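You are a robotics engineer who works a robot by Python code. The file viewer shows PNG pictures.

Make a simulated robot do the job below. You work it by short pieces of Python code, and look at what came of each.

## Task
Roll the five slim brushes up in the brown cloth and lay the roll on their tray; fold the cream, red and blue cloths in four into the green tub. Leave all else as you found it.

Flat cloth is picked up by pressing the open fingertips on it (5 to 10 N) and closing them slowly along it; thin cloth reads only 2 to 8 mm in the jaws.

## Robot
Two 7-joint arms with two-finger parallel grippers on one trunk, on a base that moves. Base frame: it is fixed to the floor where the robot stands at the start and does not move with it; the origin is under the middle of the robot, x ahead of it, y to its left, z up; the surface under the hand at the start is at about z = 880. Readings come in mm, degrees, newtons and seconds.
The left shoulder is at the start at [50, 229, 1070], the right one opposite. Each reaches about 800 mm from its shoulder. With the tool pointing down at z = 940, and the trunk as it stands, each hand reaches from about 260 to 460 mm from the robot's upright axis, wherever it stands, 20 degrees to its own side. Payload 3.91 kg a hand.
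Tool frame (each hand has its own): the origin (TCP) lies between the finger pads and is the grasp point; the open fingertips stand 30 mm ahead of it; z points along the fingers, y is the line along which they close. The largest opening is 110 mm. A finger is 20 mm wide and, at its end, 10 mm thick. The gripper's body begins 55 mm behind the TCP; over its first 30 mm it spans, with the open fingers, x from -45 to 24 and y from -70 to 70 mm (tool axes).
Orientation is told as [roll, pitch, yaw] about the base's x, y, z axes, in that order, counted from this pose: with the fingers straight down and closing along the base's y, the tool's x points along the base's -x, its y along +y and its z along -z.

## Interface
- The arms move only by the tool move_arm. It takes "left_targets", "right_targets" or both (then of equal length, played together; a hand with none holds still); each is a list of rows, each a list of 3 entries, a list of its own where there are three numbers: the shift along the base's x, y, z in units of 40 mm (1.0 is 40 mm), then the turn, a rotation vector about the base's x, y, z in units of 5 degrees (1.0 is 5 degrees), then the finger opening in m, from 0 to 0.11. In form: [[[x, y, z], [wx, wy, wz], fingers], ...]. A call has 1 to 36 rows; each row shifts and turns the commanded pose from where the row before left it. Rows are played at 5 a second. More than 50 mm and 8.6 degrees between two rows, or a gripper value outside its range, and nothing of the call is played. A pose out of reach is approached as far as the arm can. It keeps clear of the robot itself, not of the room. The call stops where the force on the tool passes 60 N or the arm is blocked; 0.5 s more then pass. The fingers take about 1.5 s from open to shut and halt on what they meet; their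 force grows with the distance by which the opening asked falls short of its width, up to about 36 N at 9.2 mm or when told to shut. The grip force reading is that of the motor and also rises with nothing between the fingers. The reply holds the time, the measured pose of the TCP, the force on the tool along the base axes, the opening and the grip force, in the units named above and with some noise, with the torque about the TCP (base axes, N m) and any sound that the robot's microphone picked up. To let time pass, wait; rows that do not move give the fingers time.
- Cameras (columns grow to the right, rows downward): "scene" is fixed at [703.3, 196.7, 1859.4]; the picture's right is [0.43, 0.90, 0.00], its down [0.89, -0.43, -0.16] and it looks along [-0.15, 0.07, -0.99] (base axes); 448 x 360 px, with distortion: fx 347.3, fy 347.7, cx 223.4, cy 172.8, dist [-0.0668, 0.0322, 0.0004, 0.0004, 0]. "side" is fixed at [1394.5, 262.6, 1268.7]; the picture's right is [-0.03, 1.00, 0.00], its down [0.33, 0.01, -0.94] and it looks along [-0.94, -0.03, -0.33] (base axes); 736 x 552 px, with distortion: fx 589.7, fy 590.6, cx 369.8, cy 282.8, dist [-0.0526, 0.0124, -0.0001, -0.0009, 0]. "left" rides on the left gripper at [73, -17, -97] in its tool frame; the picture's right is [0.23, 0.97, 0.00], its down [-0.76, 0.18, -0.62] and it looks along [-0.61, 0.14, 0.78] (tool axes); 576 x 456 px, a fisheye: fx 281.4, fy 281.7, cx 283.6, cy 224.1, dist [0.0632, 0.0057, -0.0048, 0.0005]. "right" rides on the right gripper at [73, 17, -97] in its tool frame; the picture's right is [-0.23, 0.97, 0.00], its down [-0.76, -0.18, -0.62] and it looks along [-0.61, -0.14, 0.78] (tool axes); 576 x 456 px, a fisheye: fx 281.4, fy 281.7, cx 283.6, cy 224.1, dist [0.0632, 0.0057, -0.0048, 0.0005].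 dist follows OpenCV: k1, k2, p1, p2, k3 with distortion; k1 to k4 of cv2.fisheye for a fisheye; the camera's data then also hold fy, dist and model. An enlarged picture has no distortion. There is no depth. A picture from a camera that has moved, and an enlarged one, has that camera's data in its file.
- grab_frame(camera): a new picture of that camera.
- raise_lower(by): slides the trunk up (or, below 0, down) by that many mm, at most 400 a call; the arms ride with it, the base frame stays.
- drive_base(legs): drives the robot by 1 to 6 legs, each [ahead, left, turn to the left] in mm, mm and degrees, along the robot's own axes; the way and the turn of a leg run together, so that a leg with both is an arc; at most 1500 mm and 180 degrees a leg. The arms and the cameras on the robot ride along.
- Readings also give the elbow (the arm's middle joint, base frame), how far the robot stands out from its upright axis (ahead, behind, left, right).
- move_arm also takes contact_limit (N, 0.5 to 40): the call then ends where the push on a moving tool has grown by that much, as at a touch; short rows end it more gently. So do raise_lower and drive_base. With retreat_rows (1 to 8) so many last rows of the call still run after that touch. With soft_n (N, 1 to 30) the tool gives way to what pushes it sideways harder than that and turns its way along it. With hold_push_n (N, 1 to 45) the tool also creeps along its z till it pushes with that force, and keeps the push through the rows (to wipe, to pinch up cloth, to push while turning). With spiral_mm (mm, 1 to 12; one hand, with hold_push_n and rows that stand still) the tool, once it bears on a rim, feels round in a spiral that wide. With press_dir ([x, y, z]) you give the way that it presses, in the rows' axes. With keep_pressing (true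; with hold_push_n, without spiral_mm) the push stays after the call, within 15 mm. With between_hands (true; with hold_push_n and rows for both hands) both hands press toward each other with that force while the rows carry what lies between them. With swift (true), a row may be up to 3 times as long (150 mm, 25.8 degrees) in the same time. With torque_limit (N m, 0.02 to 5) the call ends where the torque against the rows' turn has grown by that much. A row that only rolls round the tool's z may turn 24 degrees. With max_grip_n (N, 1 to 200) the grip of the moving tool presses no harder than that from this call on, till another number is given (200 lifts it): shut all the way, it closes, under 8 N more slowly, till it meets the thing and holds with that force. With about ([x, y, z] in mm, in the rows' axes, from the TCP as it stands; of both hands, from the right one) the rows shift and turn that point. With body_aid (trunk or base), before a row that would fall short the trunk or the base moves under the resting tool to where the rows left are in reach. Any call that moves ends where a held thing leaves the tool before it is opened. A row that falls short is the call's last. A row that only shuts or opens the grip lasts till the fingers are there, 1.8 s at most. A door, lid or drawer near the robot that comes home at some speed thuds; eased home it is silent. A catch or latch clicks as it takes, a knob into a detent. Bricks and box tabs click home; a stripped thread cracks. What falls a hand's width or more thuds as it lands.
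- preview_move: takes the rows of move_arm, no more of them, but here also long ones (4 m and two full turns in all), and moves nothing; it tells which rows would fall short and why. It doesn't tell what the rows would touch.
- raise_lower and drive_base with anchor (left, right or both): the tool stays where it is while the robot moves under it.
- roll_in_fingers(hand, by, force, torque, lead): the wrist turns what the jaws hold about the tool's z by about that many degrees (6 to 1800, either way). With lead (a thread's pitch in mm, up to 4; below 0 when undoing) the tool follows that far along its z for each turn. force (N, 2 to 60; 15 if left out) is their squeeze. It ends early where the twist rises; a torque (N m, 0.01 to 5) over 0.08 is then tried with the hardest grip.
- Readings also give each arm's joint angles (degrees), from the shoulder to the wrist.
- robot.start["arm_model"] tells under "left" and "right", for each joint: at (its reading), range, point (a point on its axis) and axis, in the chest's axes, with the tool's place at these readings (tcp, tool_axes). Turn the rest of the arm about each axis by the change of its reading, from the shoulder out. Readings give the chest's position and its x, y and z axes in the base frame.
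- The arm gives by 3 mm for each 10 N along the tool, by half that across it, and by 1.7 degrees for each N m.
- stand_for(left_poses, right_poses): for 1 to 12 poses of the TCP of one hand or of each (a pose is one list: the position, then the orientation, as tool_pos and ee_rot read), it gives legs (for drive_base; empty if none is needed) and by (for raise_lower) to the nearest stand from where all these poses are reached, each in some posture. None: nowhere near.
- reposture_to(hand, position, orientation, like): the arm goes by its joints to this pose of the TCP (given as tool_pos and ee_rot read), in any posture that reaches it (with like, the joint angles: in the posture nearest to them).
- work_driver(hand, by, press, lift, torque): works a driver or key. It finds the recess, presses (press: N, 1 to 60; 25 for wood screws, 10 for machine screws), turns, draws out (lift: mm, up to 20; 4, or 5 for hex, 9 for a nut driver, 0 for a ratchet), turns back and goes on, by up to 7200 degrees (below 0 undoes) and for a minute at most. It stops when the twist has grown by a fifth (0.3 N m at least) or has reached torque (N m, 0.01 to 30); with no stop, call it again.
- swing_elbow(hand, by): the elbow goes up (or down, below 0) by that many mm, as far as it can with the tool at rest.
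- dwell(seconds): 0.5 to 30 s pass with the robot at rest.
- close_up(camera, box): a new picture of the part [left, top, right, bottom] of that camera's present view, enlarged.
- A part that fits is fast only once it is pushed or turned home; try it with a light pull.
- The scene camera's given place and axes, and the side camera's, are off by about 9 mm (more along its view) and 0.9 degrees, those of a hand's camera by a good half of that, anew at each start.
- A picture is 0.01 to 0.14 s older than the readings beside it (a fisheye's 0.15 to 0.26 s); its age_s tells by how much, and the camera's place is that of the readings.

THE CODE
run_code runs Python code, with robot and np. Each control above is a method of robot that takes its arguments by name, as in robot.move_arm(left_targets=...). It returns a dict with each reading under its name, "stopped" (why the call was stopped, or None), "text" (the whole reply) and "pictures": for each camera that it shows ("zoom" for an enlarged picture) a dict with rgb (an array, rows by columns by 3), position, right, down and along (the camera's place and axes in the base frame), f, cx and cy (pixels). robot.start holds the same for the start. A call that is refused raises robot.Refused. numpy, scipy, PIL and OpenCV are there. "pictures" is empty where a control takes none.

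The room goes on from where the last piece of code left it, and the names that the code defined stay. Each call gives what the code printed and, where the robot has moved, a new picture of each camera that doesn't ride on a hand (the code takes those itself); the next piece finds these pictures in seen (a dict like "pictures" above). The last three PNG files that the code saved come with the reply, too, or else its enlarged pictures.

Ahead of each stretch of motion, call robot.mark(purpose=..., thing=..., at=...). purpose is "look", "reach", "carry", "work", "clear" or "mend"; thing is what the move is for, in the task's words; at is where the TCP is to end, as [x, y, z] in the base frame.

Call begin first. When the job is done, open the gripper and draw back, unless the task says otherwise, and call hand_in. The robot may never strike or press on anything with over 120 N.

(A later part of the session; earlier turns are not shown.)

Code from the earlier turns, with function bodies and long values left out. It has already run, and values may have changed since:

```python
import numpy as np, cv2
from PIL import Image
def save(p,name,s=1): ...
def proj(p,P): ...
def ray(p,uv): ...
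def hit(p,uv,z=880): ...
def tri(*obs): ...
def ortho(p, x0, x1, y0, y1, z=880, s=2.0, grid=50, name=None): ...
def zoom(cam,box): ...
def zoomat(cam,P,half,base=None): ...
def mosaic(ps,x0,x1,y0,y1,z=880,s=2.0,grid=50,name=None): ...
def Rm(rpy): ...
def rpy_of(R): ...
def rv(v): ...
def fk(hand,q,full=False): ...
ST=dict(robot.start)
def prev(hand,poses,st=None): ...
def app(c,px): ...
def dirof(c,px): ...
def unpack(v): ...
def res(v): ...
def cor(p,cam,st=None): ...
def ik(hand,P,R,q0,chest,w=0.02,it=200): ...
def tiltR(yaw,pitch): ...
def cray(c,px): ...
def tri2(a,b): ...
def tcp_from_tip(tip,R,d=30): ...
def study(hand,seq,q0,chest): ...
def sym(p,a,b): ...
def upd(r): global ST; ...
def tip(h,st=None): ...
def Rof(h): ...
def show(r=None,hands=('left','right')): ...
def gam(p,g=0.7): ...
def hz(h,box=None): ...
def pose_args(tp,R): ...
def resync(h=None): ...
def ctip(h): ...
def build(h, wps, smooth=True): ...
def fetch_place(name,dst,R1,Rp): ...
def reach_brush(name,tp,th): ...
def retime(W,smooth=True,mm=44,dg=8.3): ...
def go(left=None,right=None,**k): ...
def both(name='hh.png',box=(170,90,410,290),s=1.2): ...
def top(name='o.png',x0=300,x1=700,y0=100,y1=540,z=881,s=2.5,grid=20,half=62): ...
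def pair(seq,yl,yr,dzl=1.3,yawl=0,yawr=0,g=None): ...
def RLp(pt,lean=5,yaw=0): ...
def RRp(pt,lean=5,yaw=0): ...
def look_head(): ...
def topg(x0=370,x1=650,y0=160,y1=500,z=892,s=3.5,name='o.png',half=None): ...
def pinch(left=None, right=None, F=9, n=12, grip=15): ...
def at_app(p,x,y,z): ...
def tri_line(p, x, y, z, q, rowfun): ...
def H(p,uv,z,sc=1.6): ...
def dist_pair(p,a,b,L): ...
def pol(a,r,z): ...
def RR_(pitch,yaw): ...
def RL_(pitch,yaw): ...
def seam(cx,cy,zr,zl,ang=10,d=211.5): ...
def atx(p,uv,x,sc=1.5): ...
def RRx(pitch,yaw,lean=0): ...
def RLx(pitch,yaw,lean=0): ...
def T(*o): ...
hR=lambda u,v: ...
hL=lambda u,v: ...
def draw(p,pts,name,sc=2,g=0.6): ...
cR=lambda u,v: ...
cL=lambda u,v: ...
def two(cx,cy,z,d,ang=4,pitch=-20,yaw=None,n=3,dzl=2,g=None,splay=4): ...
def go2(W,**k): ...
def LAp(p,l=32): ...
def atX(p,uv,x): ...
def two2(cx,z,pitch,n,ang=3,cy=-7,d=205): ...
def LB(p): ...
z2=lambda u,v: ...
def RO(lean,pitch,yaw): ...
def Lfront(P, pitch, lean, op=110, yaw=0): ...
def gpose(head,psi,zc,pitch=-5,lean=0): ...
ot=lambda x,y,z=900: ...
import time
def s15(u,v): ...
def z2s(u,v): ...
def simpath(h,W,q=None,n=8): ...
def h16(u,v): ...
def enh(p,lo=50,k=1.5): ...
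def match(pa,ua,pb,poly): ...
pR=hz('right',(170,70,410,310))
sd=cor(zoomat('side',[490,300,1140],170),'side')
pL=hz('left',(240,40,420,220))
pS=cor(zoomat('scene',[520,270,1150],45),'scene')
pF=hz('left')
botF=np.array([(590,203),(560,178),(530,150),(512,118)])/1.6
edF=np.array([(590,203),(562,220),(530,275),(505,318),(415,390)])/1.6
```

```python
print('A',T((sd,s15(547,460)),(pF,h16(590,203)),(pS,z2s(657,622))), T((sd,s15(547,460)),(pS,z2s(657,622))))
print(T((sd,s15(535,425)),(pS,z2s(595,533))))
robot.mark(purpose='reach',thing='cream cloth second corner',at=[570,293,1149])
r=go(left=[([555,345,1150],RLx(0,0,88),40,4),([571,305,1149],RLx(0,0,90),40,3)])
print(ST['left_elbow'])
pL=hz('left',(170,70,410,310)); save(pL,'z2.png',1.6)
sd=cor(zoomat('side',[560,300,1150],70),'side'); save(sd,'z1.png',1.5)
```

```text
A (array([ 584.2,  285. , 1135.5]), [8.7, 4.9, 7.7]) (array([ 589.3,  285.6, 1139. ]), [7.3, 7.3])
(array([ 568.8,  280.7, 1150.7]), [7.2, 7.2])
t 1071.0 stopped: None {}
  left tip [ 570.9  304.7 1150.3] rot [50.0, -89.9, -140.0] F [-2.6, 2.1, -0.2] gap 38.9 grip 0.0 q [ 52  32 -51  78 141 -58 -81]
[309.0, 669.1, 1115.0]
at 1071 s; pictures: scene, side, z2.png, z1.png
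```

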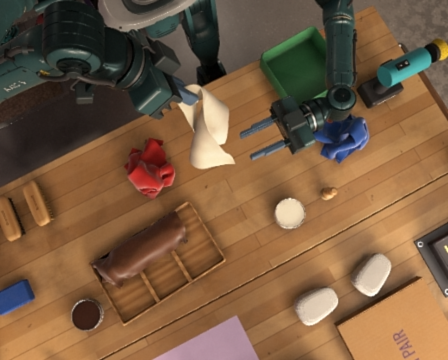

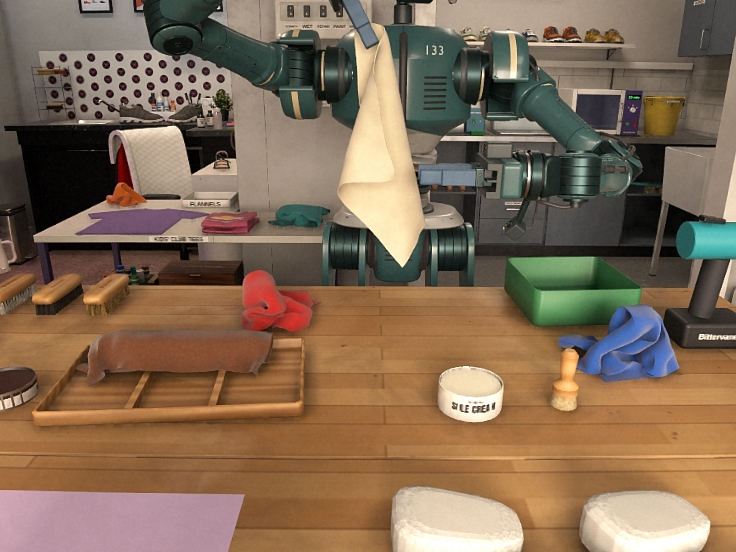

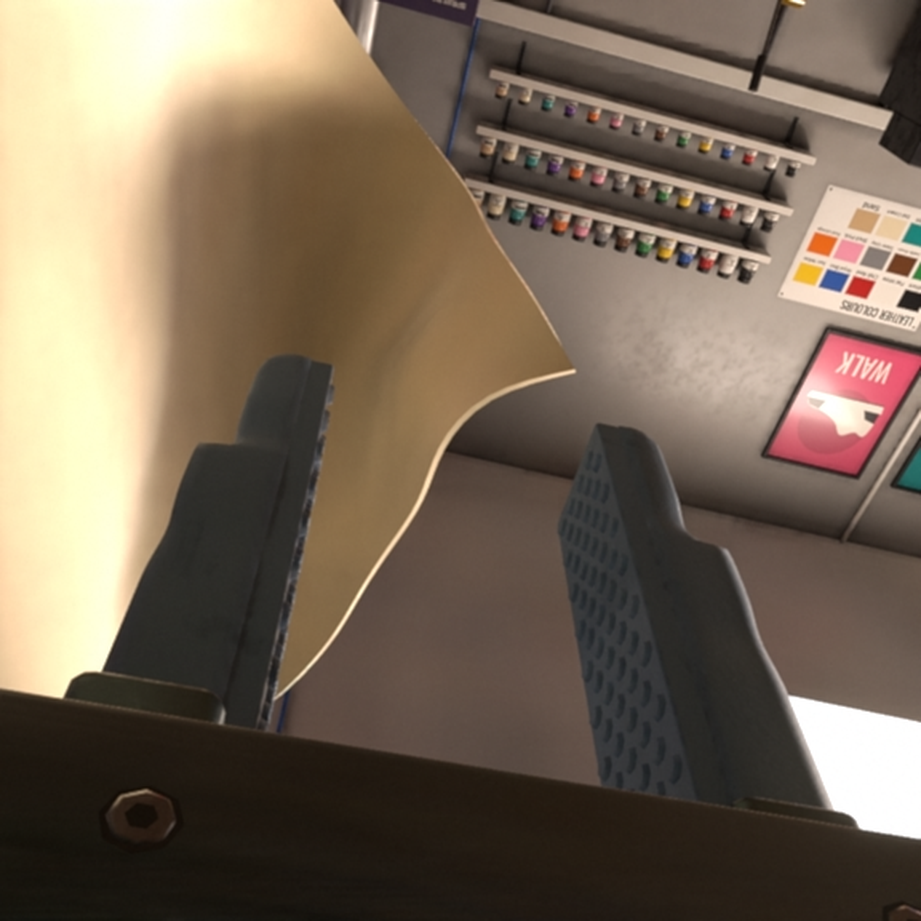

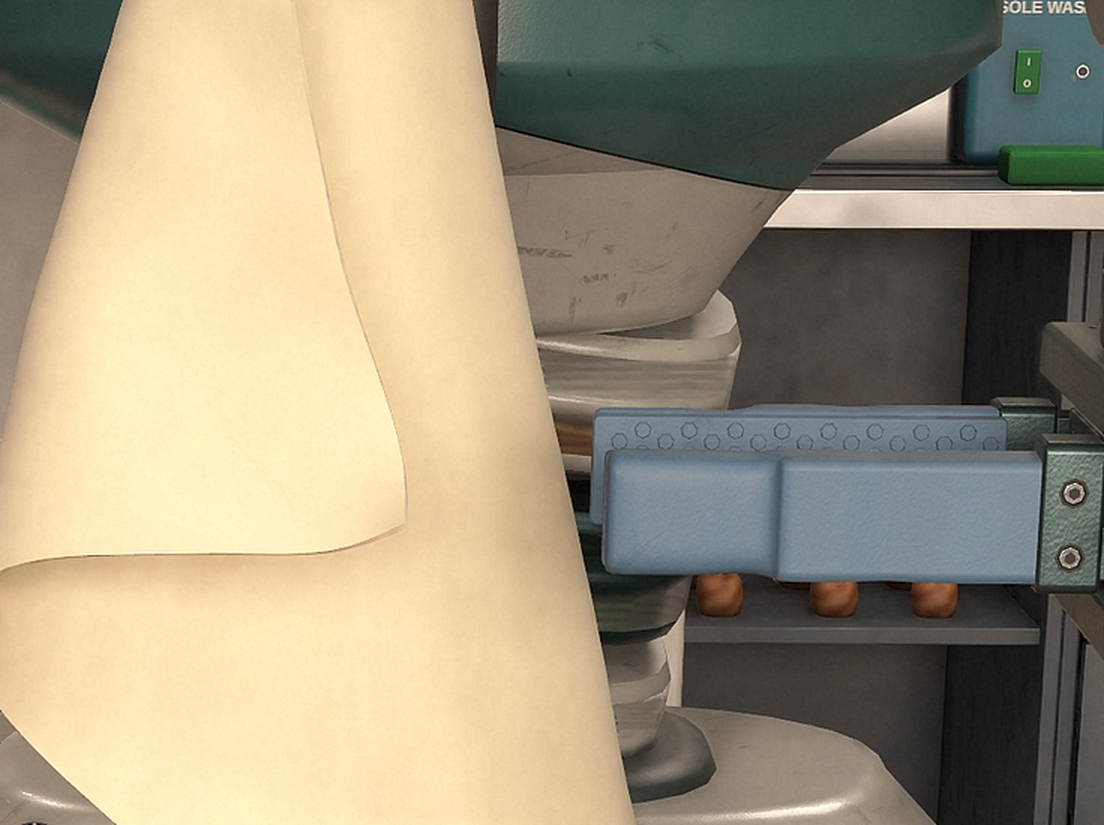

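```python
print('A',T((sd,s15(406,527)),(pL,h16(574,371))))
ims=[]
for i in range(6):
    p=cor(zoomat('side',[560,280,1140],40),'side'); ims.append(cv2.resize(p['rgb'],(368,276))); time.sleep(0.25)
Image.fromarray(np.vstack([np.hstack(ims[:3]),np.hstack(ims[3:])])).save('z1.png')
```

```text
A (array([ 593.9,  271.3, 1139.7]), [0.9, 0.9])
at 1071 s; pictures: z1.png
```

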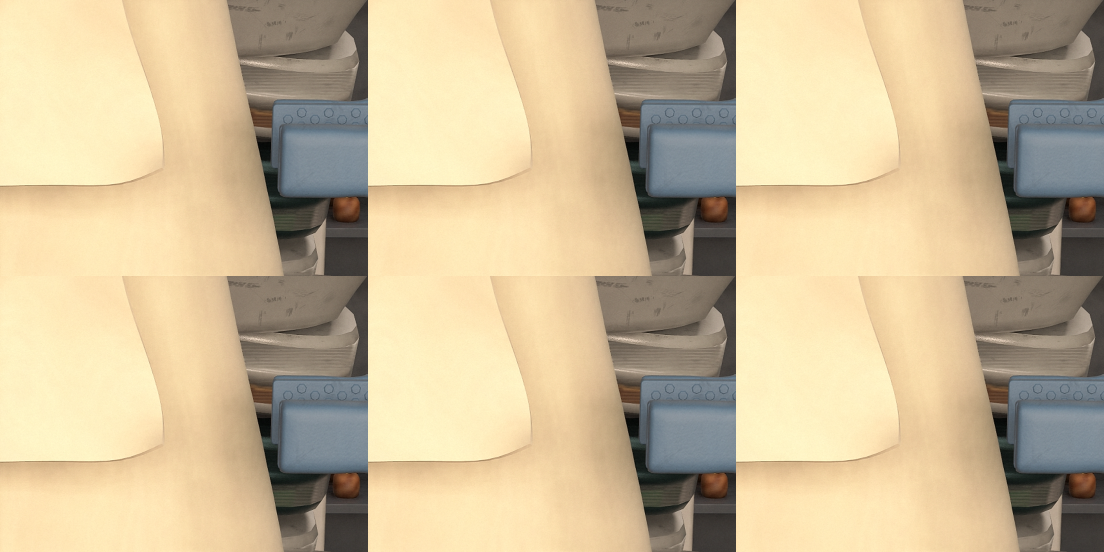

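```python
botF=np.array([(574,371),(490,220),(420,125),(335,0)])/1.6
for q in [(360,543),(300,553),(220,553),(120,554)]: print('bot',q,match(sd,s15(*q),pL,botF))
edF=np.array([(574,371),(510,385),(465,418),(440,455),(420,510),(370,580),(330,650),(280,693)])/1.6
for q in [(404,470),(390,410),(350,300),(325,180)]: print('edge',q,match(sd,s15(*q),pL,edF))
print('finger',T((sd,s15(604,508)),(pL,h16(578,478))),tip('left'))
```

```text
bot (360, 543) (array([ 587.2,  263.1, 1135. ]), 0.1, array([544., 317.]))
bot (300, 553) (array([ 582.4,  252.4, 1131.9]), 0.2, array([520., 274.]))
bot (220, 553) (array([ 581.2,  238.4, 1132.1]), 0.4, array([508., 252.]))
bot (120, 554) (array([ 576.7,  220.4, 1130.8]), 0.1, array([485., 213.]))
edge (404, 470) (array([ 582.8,  270.5, 1146.9]), 0.1, array([507., 387.]))
edge (390, 410) (array([ 576.9,  268. , 1156.5]), 0.0, array([463., 421.]))
edge (350, 300) (array([ 574.7,  260.6, 1175.1]), 0.1, array([431., 479.]))
edge (325, 180) (array([ 571.5,  256. , 1195.2]), 0.1, array([399., 540.]))
finger (array([ 591.3,  305.6, 1142.7]), [0.7, 0.7]) [ 570.9  304.7 1150.3]
at 1071 s; pictures: none, as the robot has not moved
```

```python
robot.mark(purpose='reach',thing='cream cloth second corner',at=[581,270,1152])
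r=go(left=[([584,280,1152],RLx(0,0,90),38,2),([581,240,1152],RLx(0,-2,90),34,3)],quiet=True)
r=go(left=[(None,None,0,1)])
pL=hz('left',(170,70,410,310)); save(pL,'z2.png',1.6)
sd=cor(zoomat('side',[560,280,1150],70),'side'); save(sd,'z1.png',1.5)
```

```text
t 1073.7 stopped: None {}
  left tip [ 580.9  239.3 1152.4] rot [106.6, -90.0, 161.4] F [-2.6, 2.2, -0.3] gap 1.9 grip 36.2 q [ 56  23 -54  71 139 -56 -81]
at 1074 s; pictures: scene, side, z2.png, z1.png
```

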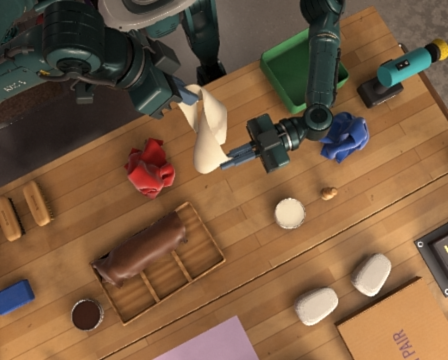

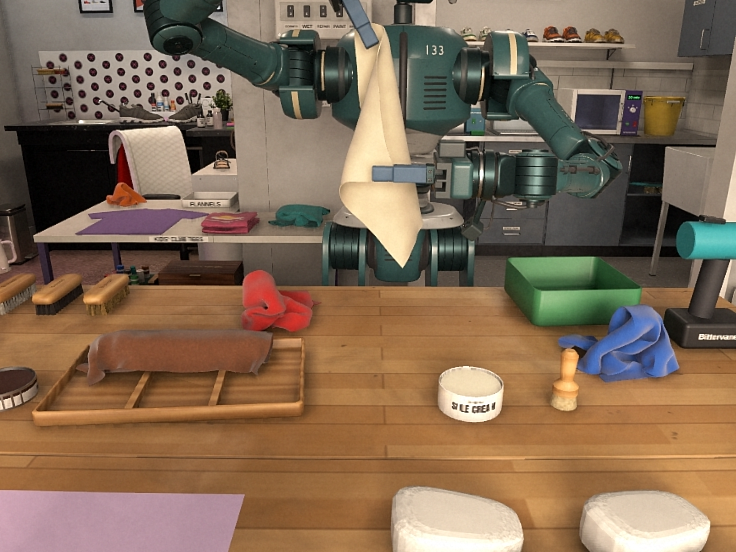

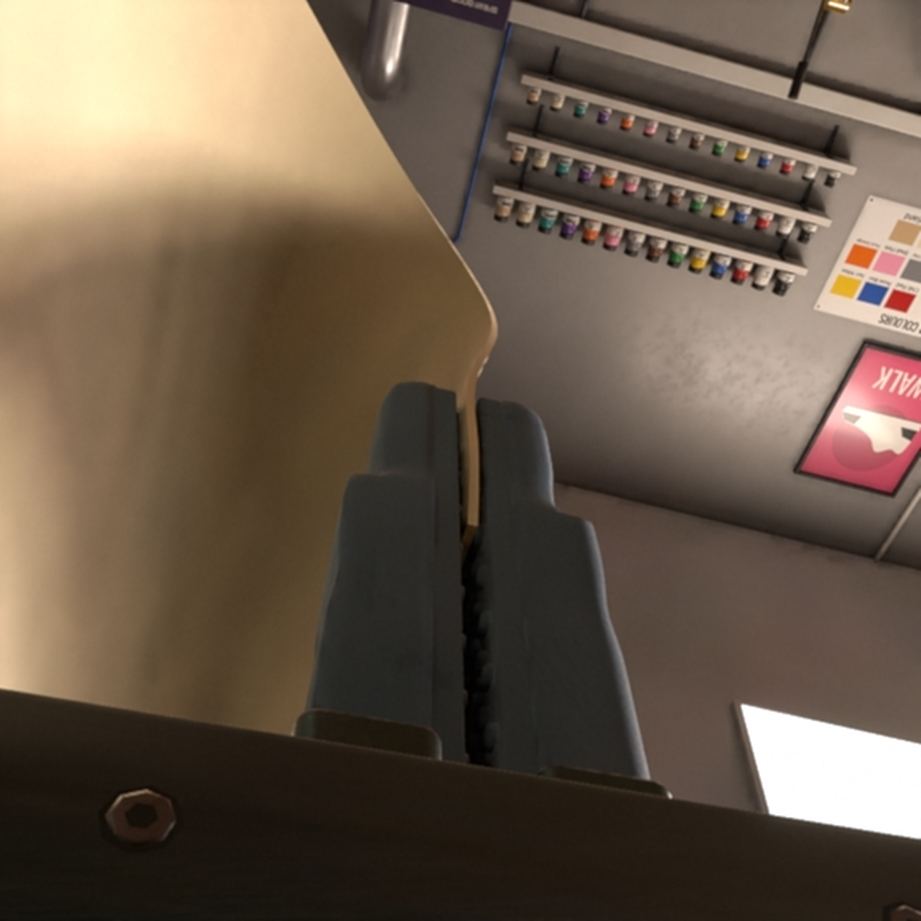

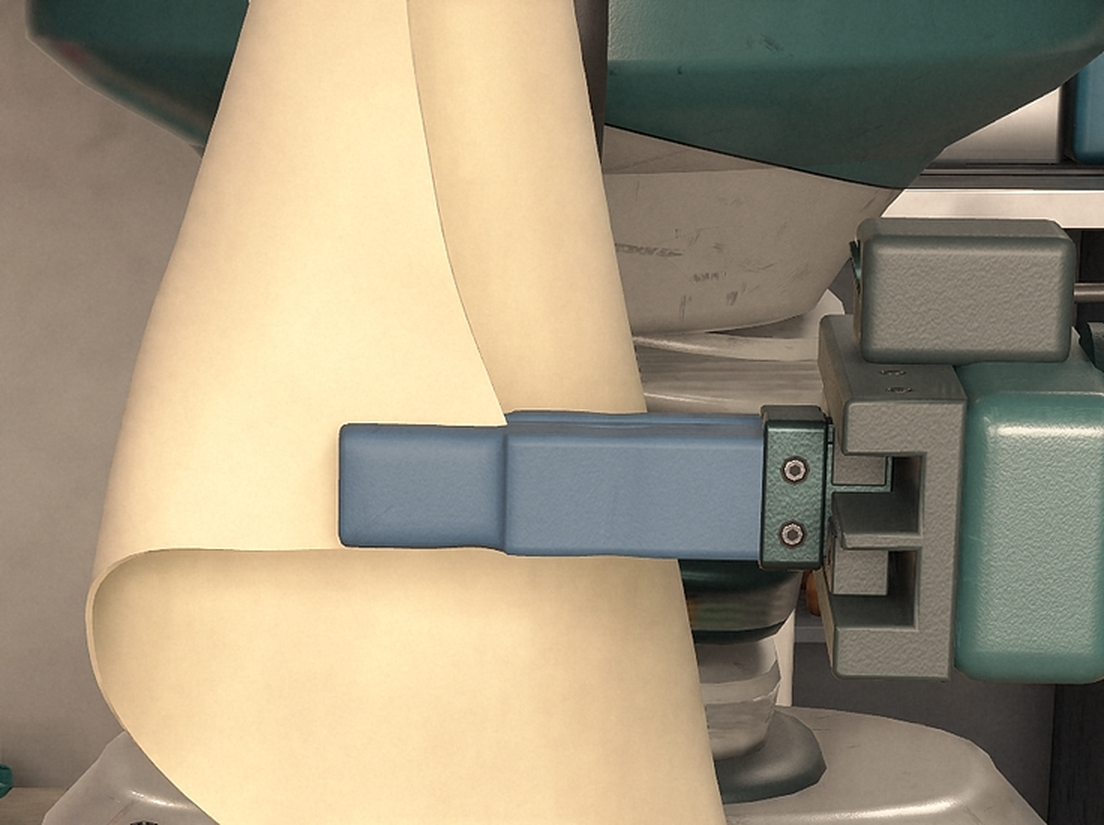

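```python
robot.mark(purpose='work',thing='cream cloth',at=[455,400,1190])
r=go(left=[([545,335,1175],RLx(-5,0,55),0,6),([465,400,1165],RLx(-15,0,12),0,7)],right=[([482,225,1250],RRx(-13,0,22),0,6),([465,200,1165],RRx(-15,0,14),0,7)])
print(ST['left_elbow'],ST['right_elbow'])
sd=cor(zoomat('side',[465,300,1050],140),'side'); save(sd,'z1.png',1.5)
pS=cor(zoomat('scene',[465,300,1000],70),'scene'); save(pS,'o.png',2)
```

```text
t 1078.2 stopped: None {}
  left tip [ 464.   399.  1165.1] rot [15.3, -11.6, -93.3] F [-0.8, 1.5, -0.4] gap 1.9 grip 35.7 q [ 99  47 -81 119  93 -85 -18]
  right tip [ 464.3  199.5 1166.3] rot [-15.4, -13.4, 93.9] F [0.2, 0.3, -0.5] gap 2.0 grip 35.8 q [ 98  44 -80 118  92 -84 -16]
[310.1, 728.9, 1312.2] [321.0, -139.9, 1308.1]
at 1079 s; pictures: scene, side, z1.png, o.png
```

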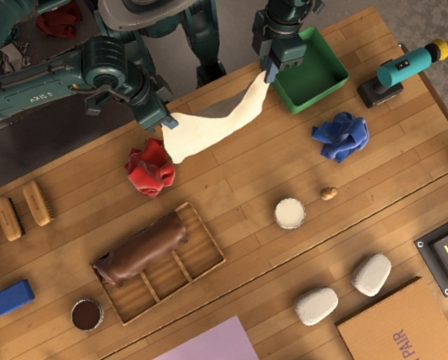

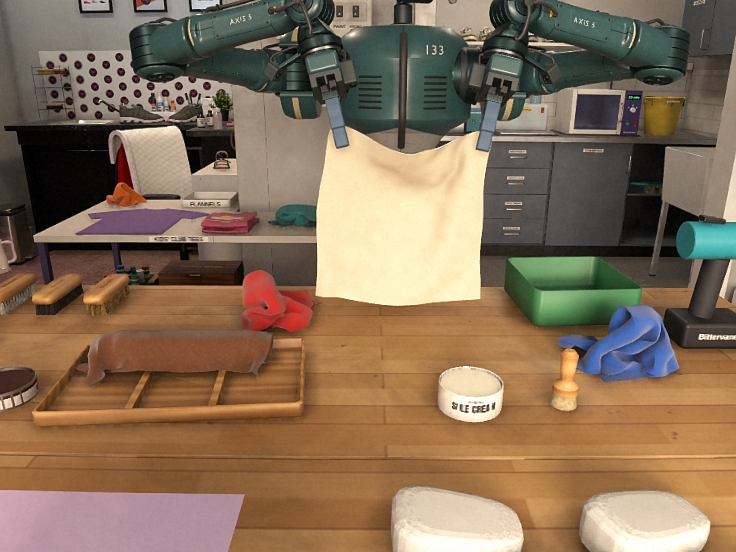

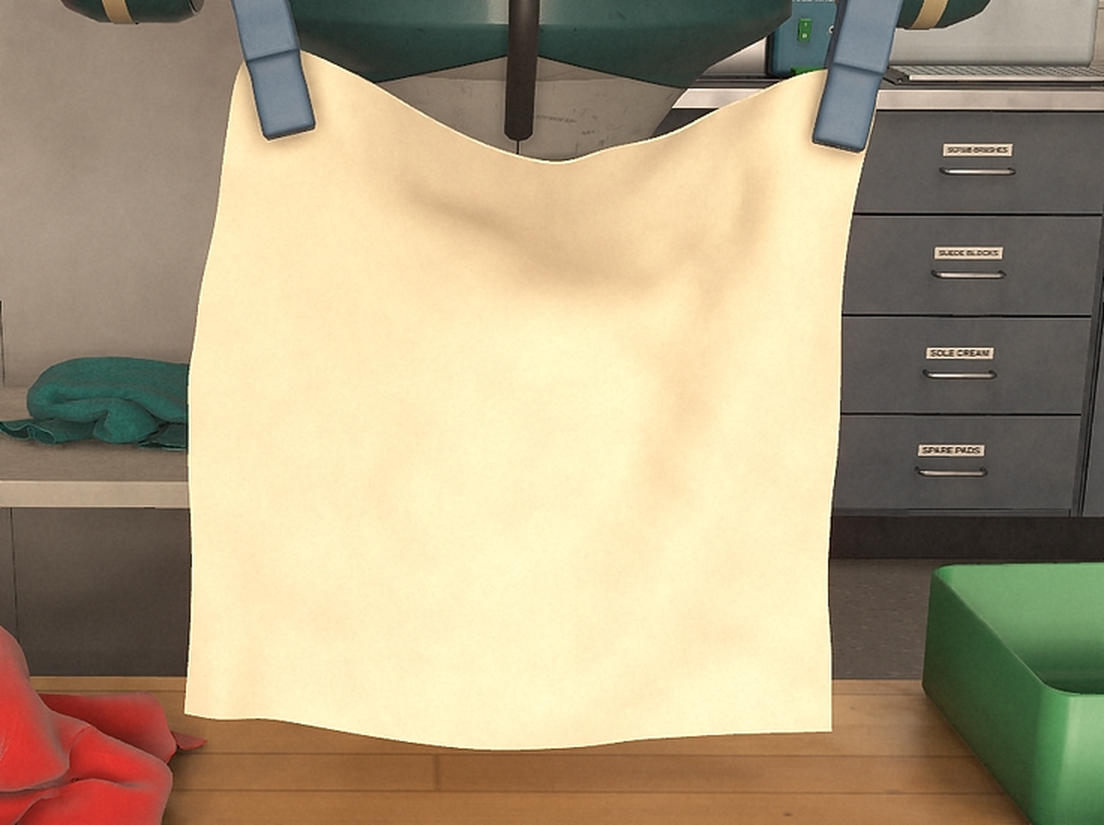

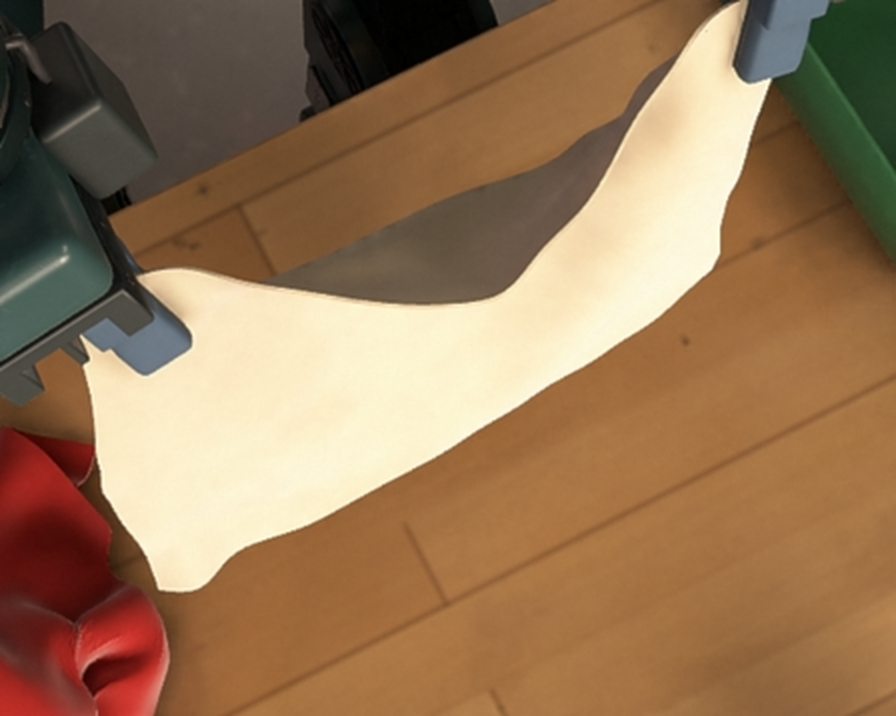

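```python
C1=T((sd,s15(185,714)),(pS,z2s(160,588))); C2=T((sd,s15(832,731)),(pS,z2s(718,265))); print(C1,C2,np.linalg.norm(C1[0]-C2[0]))
print('topR',atX(sd,s15(245,62),457),'topL',atX(sd,s15(882,70),457),'tipR',atX(sd,s15(288,133),470),'tipL',atX(sd,s15(838,148),470))
print('mid top',T((sd,s15(555,161)),(pS,z2s(500,292))))
```

```text
(array([485.4, 145.2, 926.3]), [0.3, 0.3]) (array([456. , 423.7, 912.2]), [1.1, 1.1]) 280.4022467812981
topR [ 457.  172. 1192.] topL [ 457.  423. 1191.] tipR [ 470.  190. 1166.] tipL [ 470.  406. 1162.]
mid top (array([ 498.4,  295.6, 1160.1]), [0.9, 0.9])
at 1079 s; pictures: none, as the robot has not moved
```

```python
def two3(x,z,pitch,n,yr=191,yl=415,lr=15,ll=4,dzl=2,dxl=0):
    return ([x,yr,z],RRx(pitch,0,lr),0,n),([x+dxl,yl,z+dzl],RLx(pitch,0,ll),0,n)
robot.mark(purpose='work',thing='cream cloth',at=[610,415,1050])
r=go2([two3(472,1140,-12,4),two3(505,1105,-10,3),two3(565,1055,-8,4),two3(615,1020,-8,4)])
sd=cor(zoomat('side',[560,300,950],140),'side'); save(sd,'z1.png',1.5)
pR,pL=both(box=(100,0,500,400),s=1.0)
```

```text
t 1082.7 stopped: None {}
  left tip [ 615.1  414.6 1022.4] rot [8.2, -3.8, -90.7] F [-1.0, 0.8, -0.2] gap 1.9 grip 35.8 q [ 87  28 -91  76  84 -79 -42]
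  right tip [ 614.7  190.8 1021.1] rot [-8.4, -14.9, 92.4] F [-0.1, 0.7, -0.4] gap 2.0 grip 36.1 q [ 84  29 -87  76  90 -72 -46]
at 1083 s; pictures: scene, side, z1.png, hh.png
```

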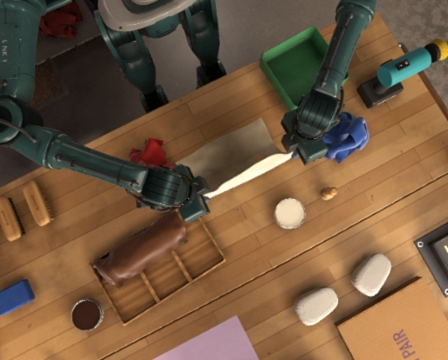

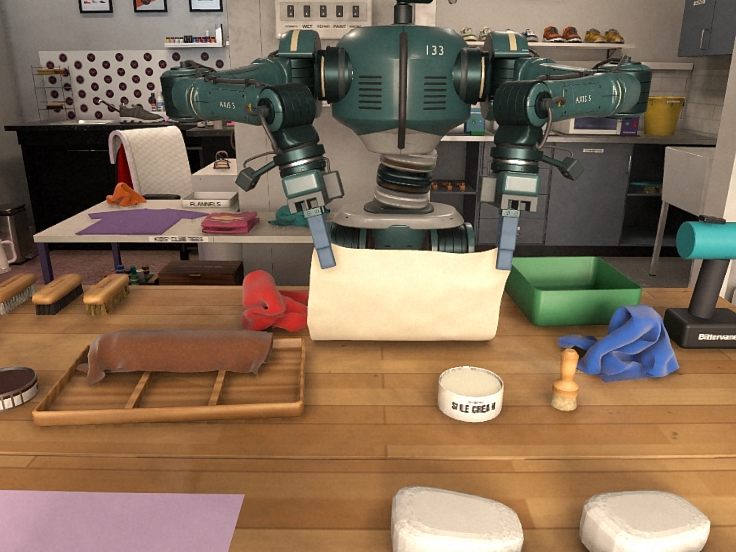

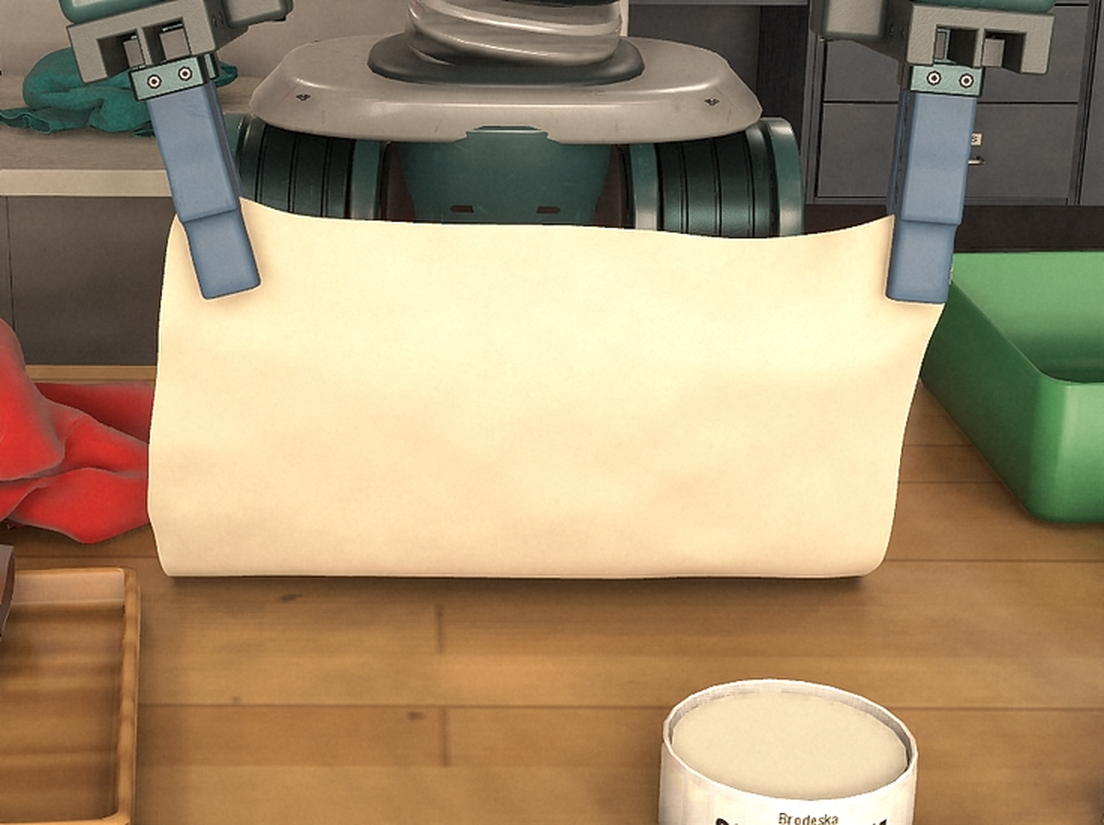

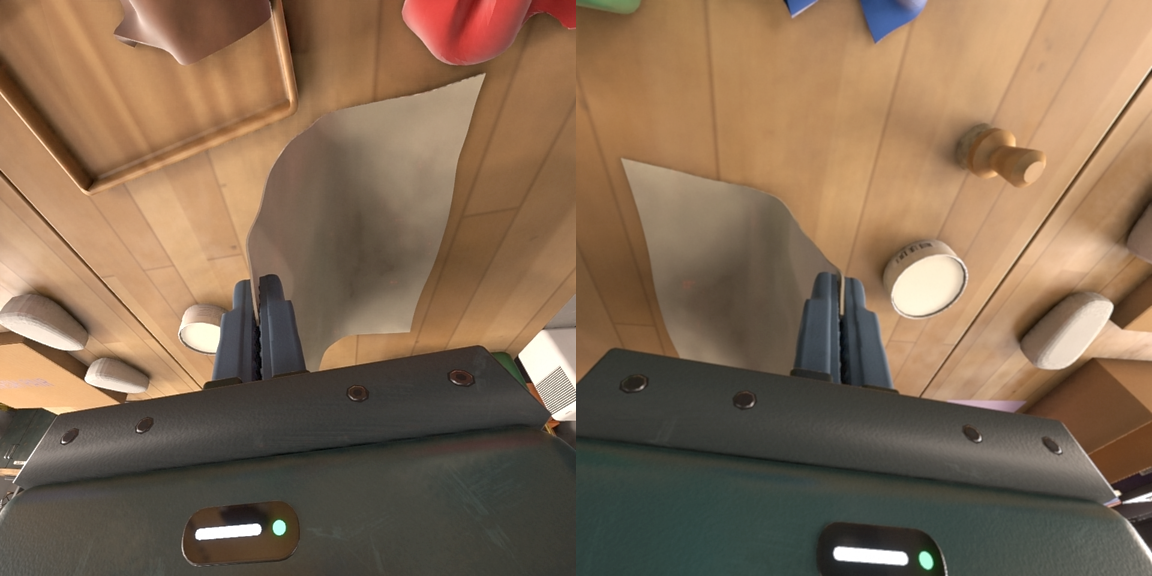

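```python
print('R corner',hit(pR,(485,73),881),'L corner',hit(pL,(622-576,159),881), 'L from R',hit(pR,(410,332),881))
pT=topg(420,680,120,460,881,2.8,name='o.png')
```

```text
R corner [472.5 152.3 881. ] L corner [465.8 423.4 881. ] L from R [455.9 430.9 881. ]
at 1083 s; pictures: o.png
```

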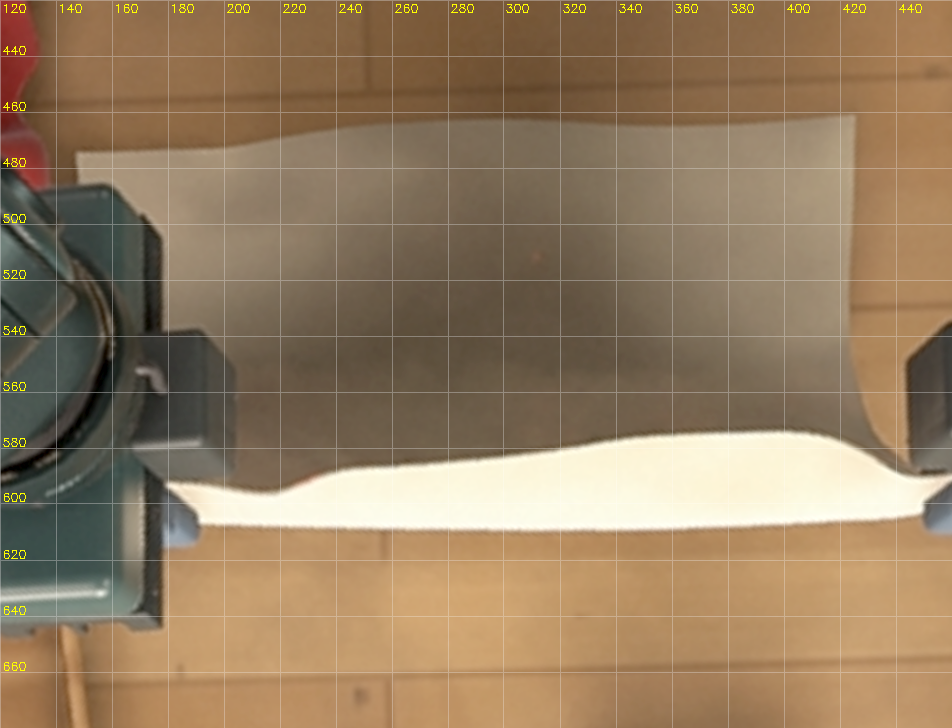

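```python
robot.mark(purpose='work',thing='cream cloth',at=[480,402,925])
K=dict(yr=179,yl=403,dxl=-4)
r=go2([two3(583,990,-16,3,yr=186,yl=410),two3(538,958,-27,3,lr=11,**K),two3(506,915,-35,3,lr=8,**K),two3(501,900,-36,2,lr=8,**K)])
sd=cor(zoomat('side',[520,290,920],140),'side'); save(sd,'z1.png',1.5)
pT=topg(420,680,120,460,881,2.8,name='o.png')
pR,pL=both(box=(150,40,430,320),s=1.0)
```

```text
t 1085.5 stopped: None {}
  left tip [496.7 402.3 902.9] rot [36.1, -3.4, -92.6] F [-0.4, 0.7, 0.0] gap 2.0 grip 36.1 q [  69   41 -106  117   23  -68    5]
  right tip [500.8 178.5 901.3] rot [-36.1, -6.6, 94.8] F [0.2, 0.5, -0.5] gap 2.0 grip 35.4 q [  66   43 -101  116   23  -63    1]
at 1086 s; pictures: scene, side, z1.png, o.png, hh.png
```

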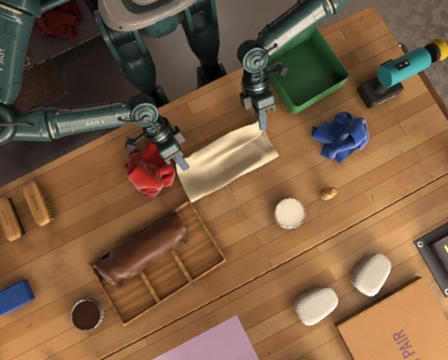

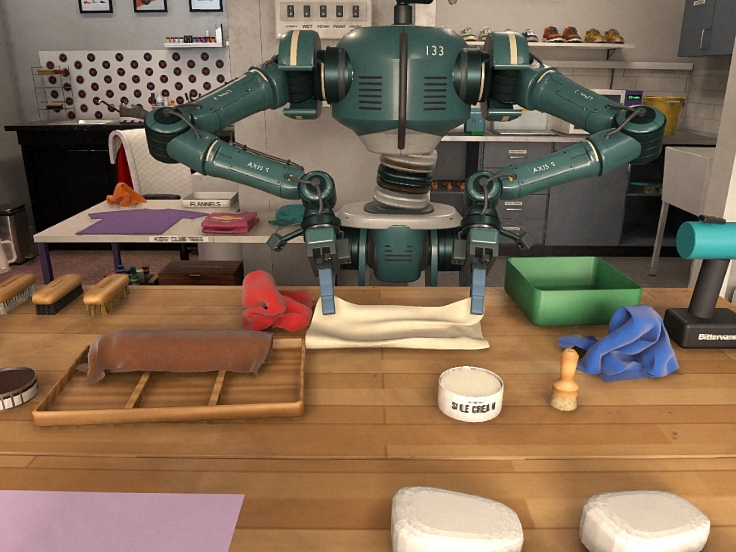

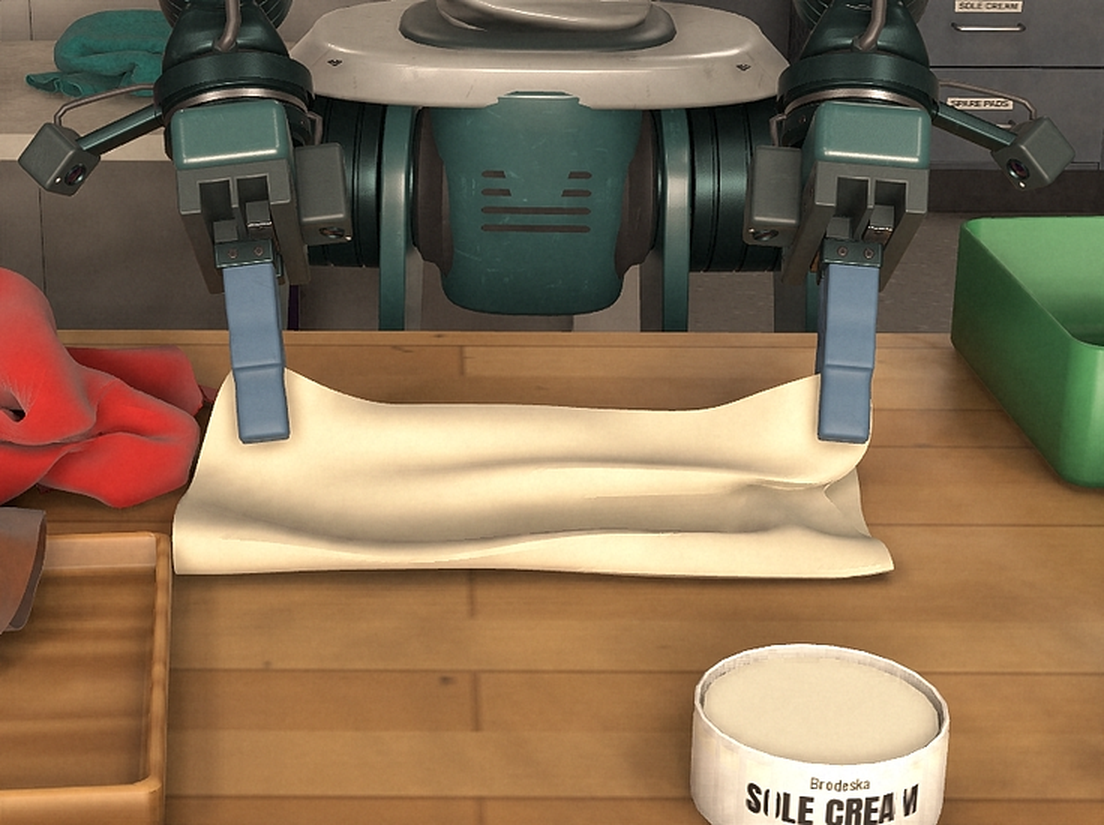

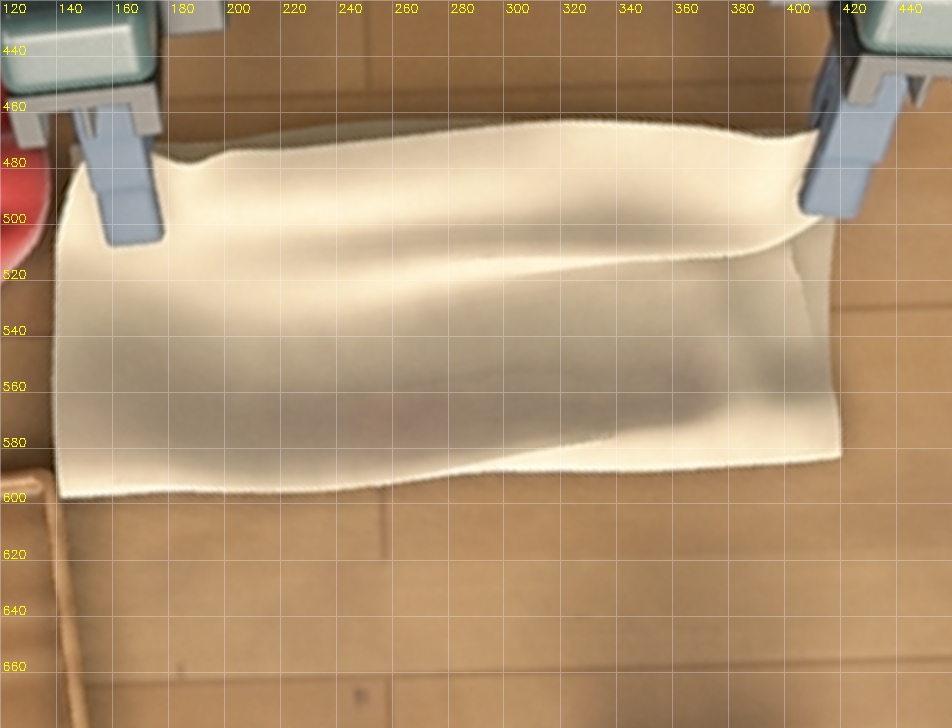

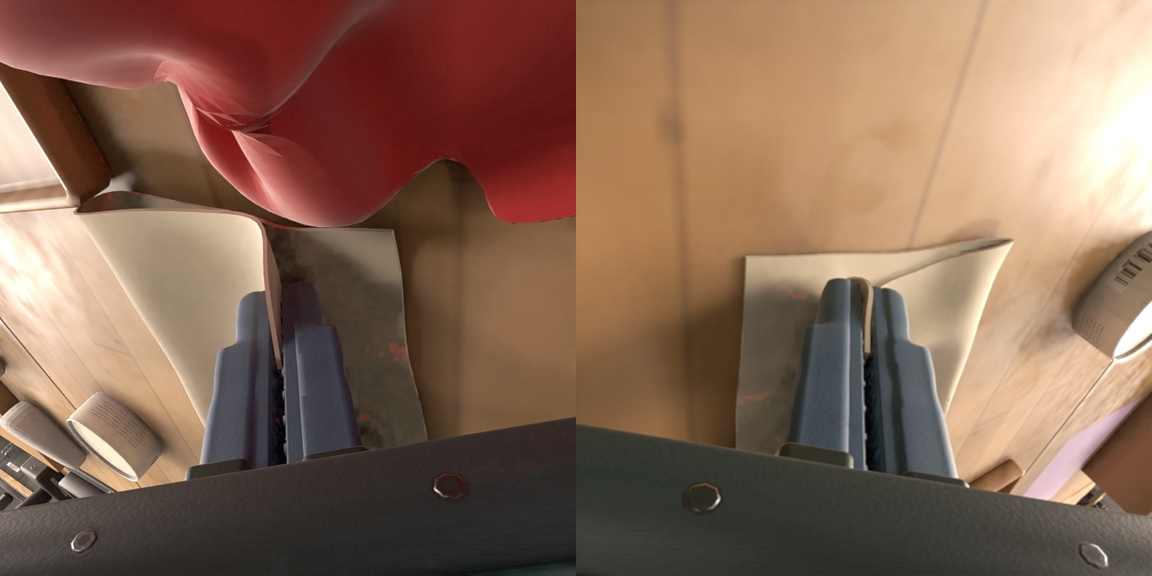

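```python
robot.mark(purpose='mend',thing='cream cloth',at=[628,412,1008])
r=go2([two3(560,975,-20,4,lr=12,yr=186,yl=410),two3(610,985,-8,3,yr=189,yl=413),two3(636,978,-3,3,yr=189,yl=413)])
pT=topg(420,680,120,460,881,2.8,name='o.png')
pR,pL=both(box=(100,0,500,400),s=1.0)
```

```text
t 1087.9 stopped: None {}
  left tip [635.7 412.2 980.8] rot [2.9, -4.1, -90.4] F [-0.8, 1.5, 0.1] gap 1.9 grip 36.0 q [ 84  21 -93  60  89 -78 -51]
  right tip [635.6 189.2 979.4] rot [-3.3, -14.9, 91.0] F [0.1, -0.1, -0.5] gap 2.0 grip 36.2 q [ 80  22 -87  60  92 -73 -55]
at 1089 s; pictures: scene, side, o.png, hh.png
```

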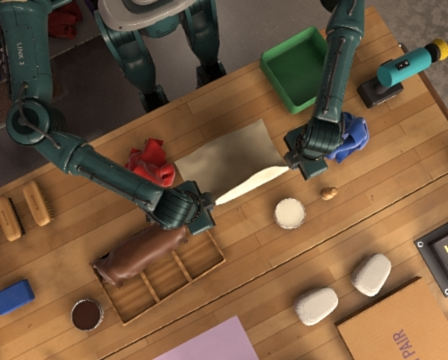

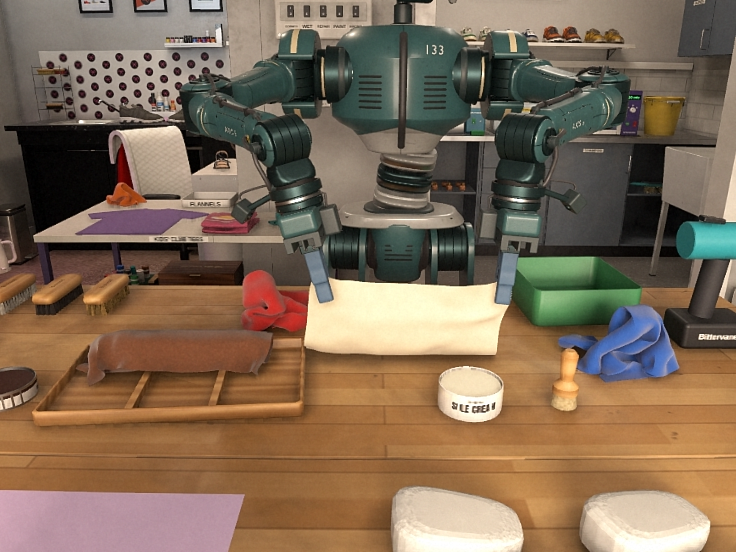

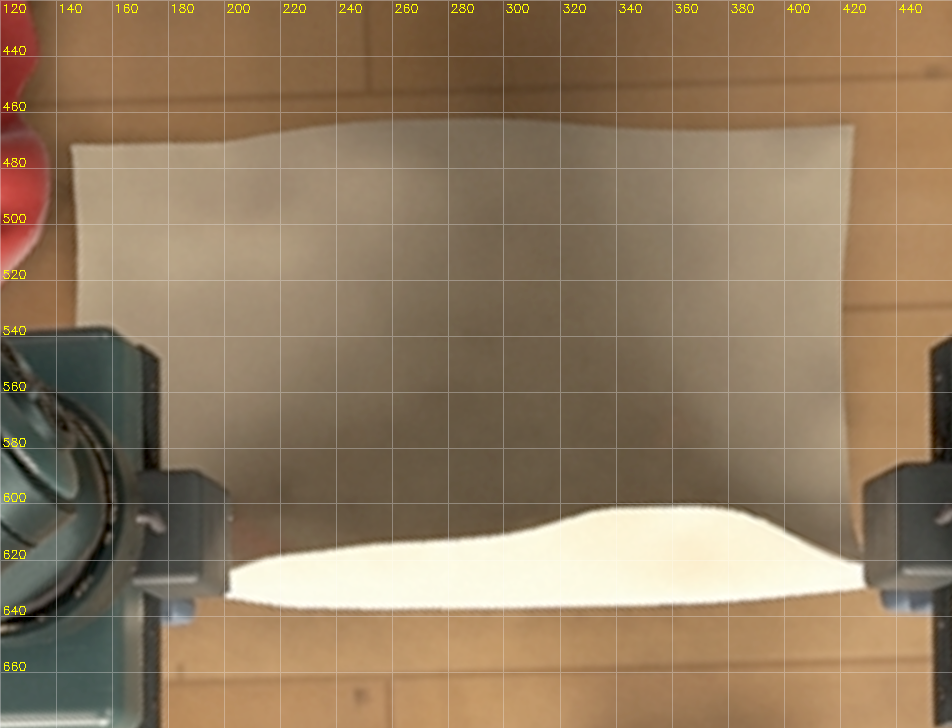

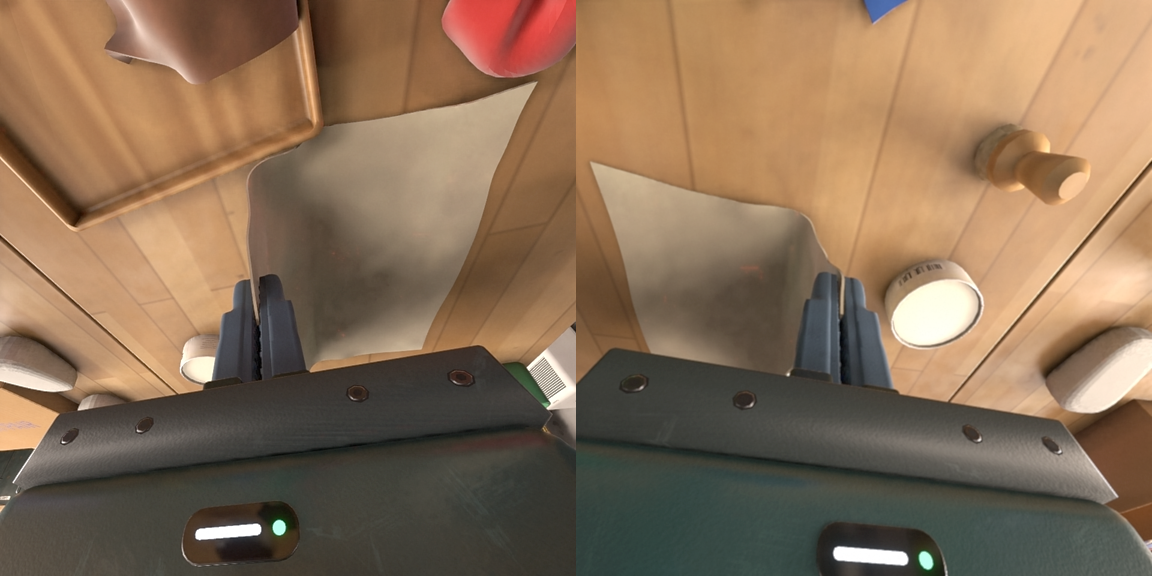

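```python
robot.mark(purpose='work',thing='cream cloth',at=[484,404,926])
K=dict(yr=181,yl=406,dxl=-3)
r=go2([two3(592,968,-15,3,yr=186,yl=410),two3(548,942,-27,3,lr=12,**K),two3(515,912,-35,3,lr=10,**K),two3(503,901,-36,2,lr=10,**K)])
sd=cor(zoomat('side',[520,290,920],140),'side'); save(sd,'z1.png',1.5)
pT=topg(420,680,120,460,881,2.8,name='o.png')
pR,pL=both(box=(150,40,430,320),s=1.0)
```

```text
t 1091.2 stopped: None {}
  left tip [499.8 405.3 903.9] rot [35.9, -3.2, -92.3] F [-0.4, 0.7, -0.4] gap 1.9 grip 35.9 q [  71   40 -107  116   24  -67    6]
  right tip [502.7 180.8 902.7] rot [-36.3, -8.0, 96.1] F [0.0, 0.7, -0.4] gap 2.0 grip 36.2 q [  66   43 -101  116   23  -60    0]
at 1091 s; pictures: scene, side, z1.png, o.png, hh.png
```

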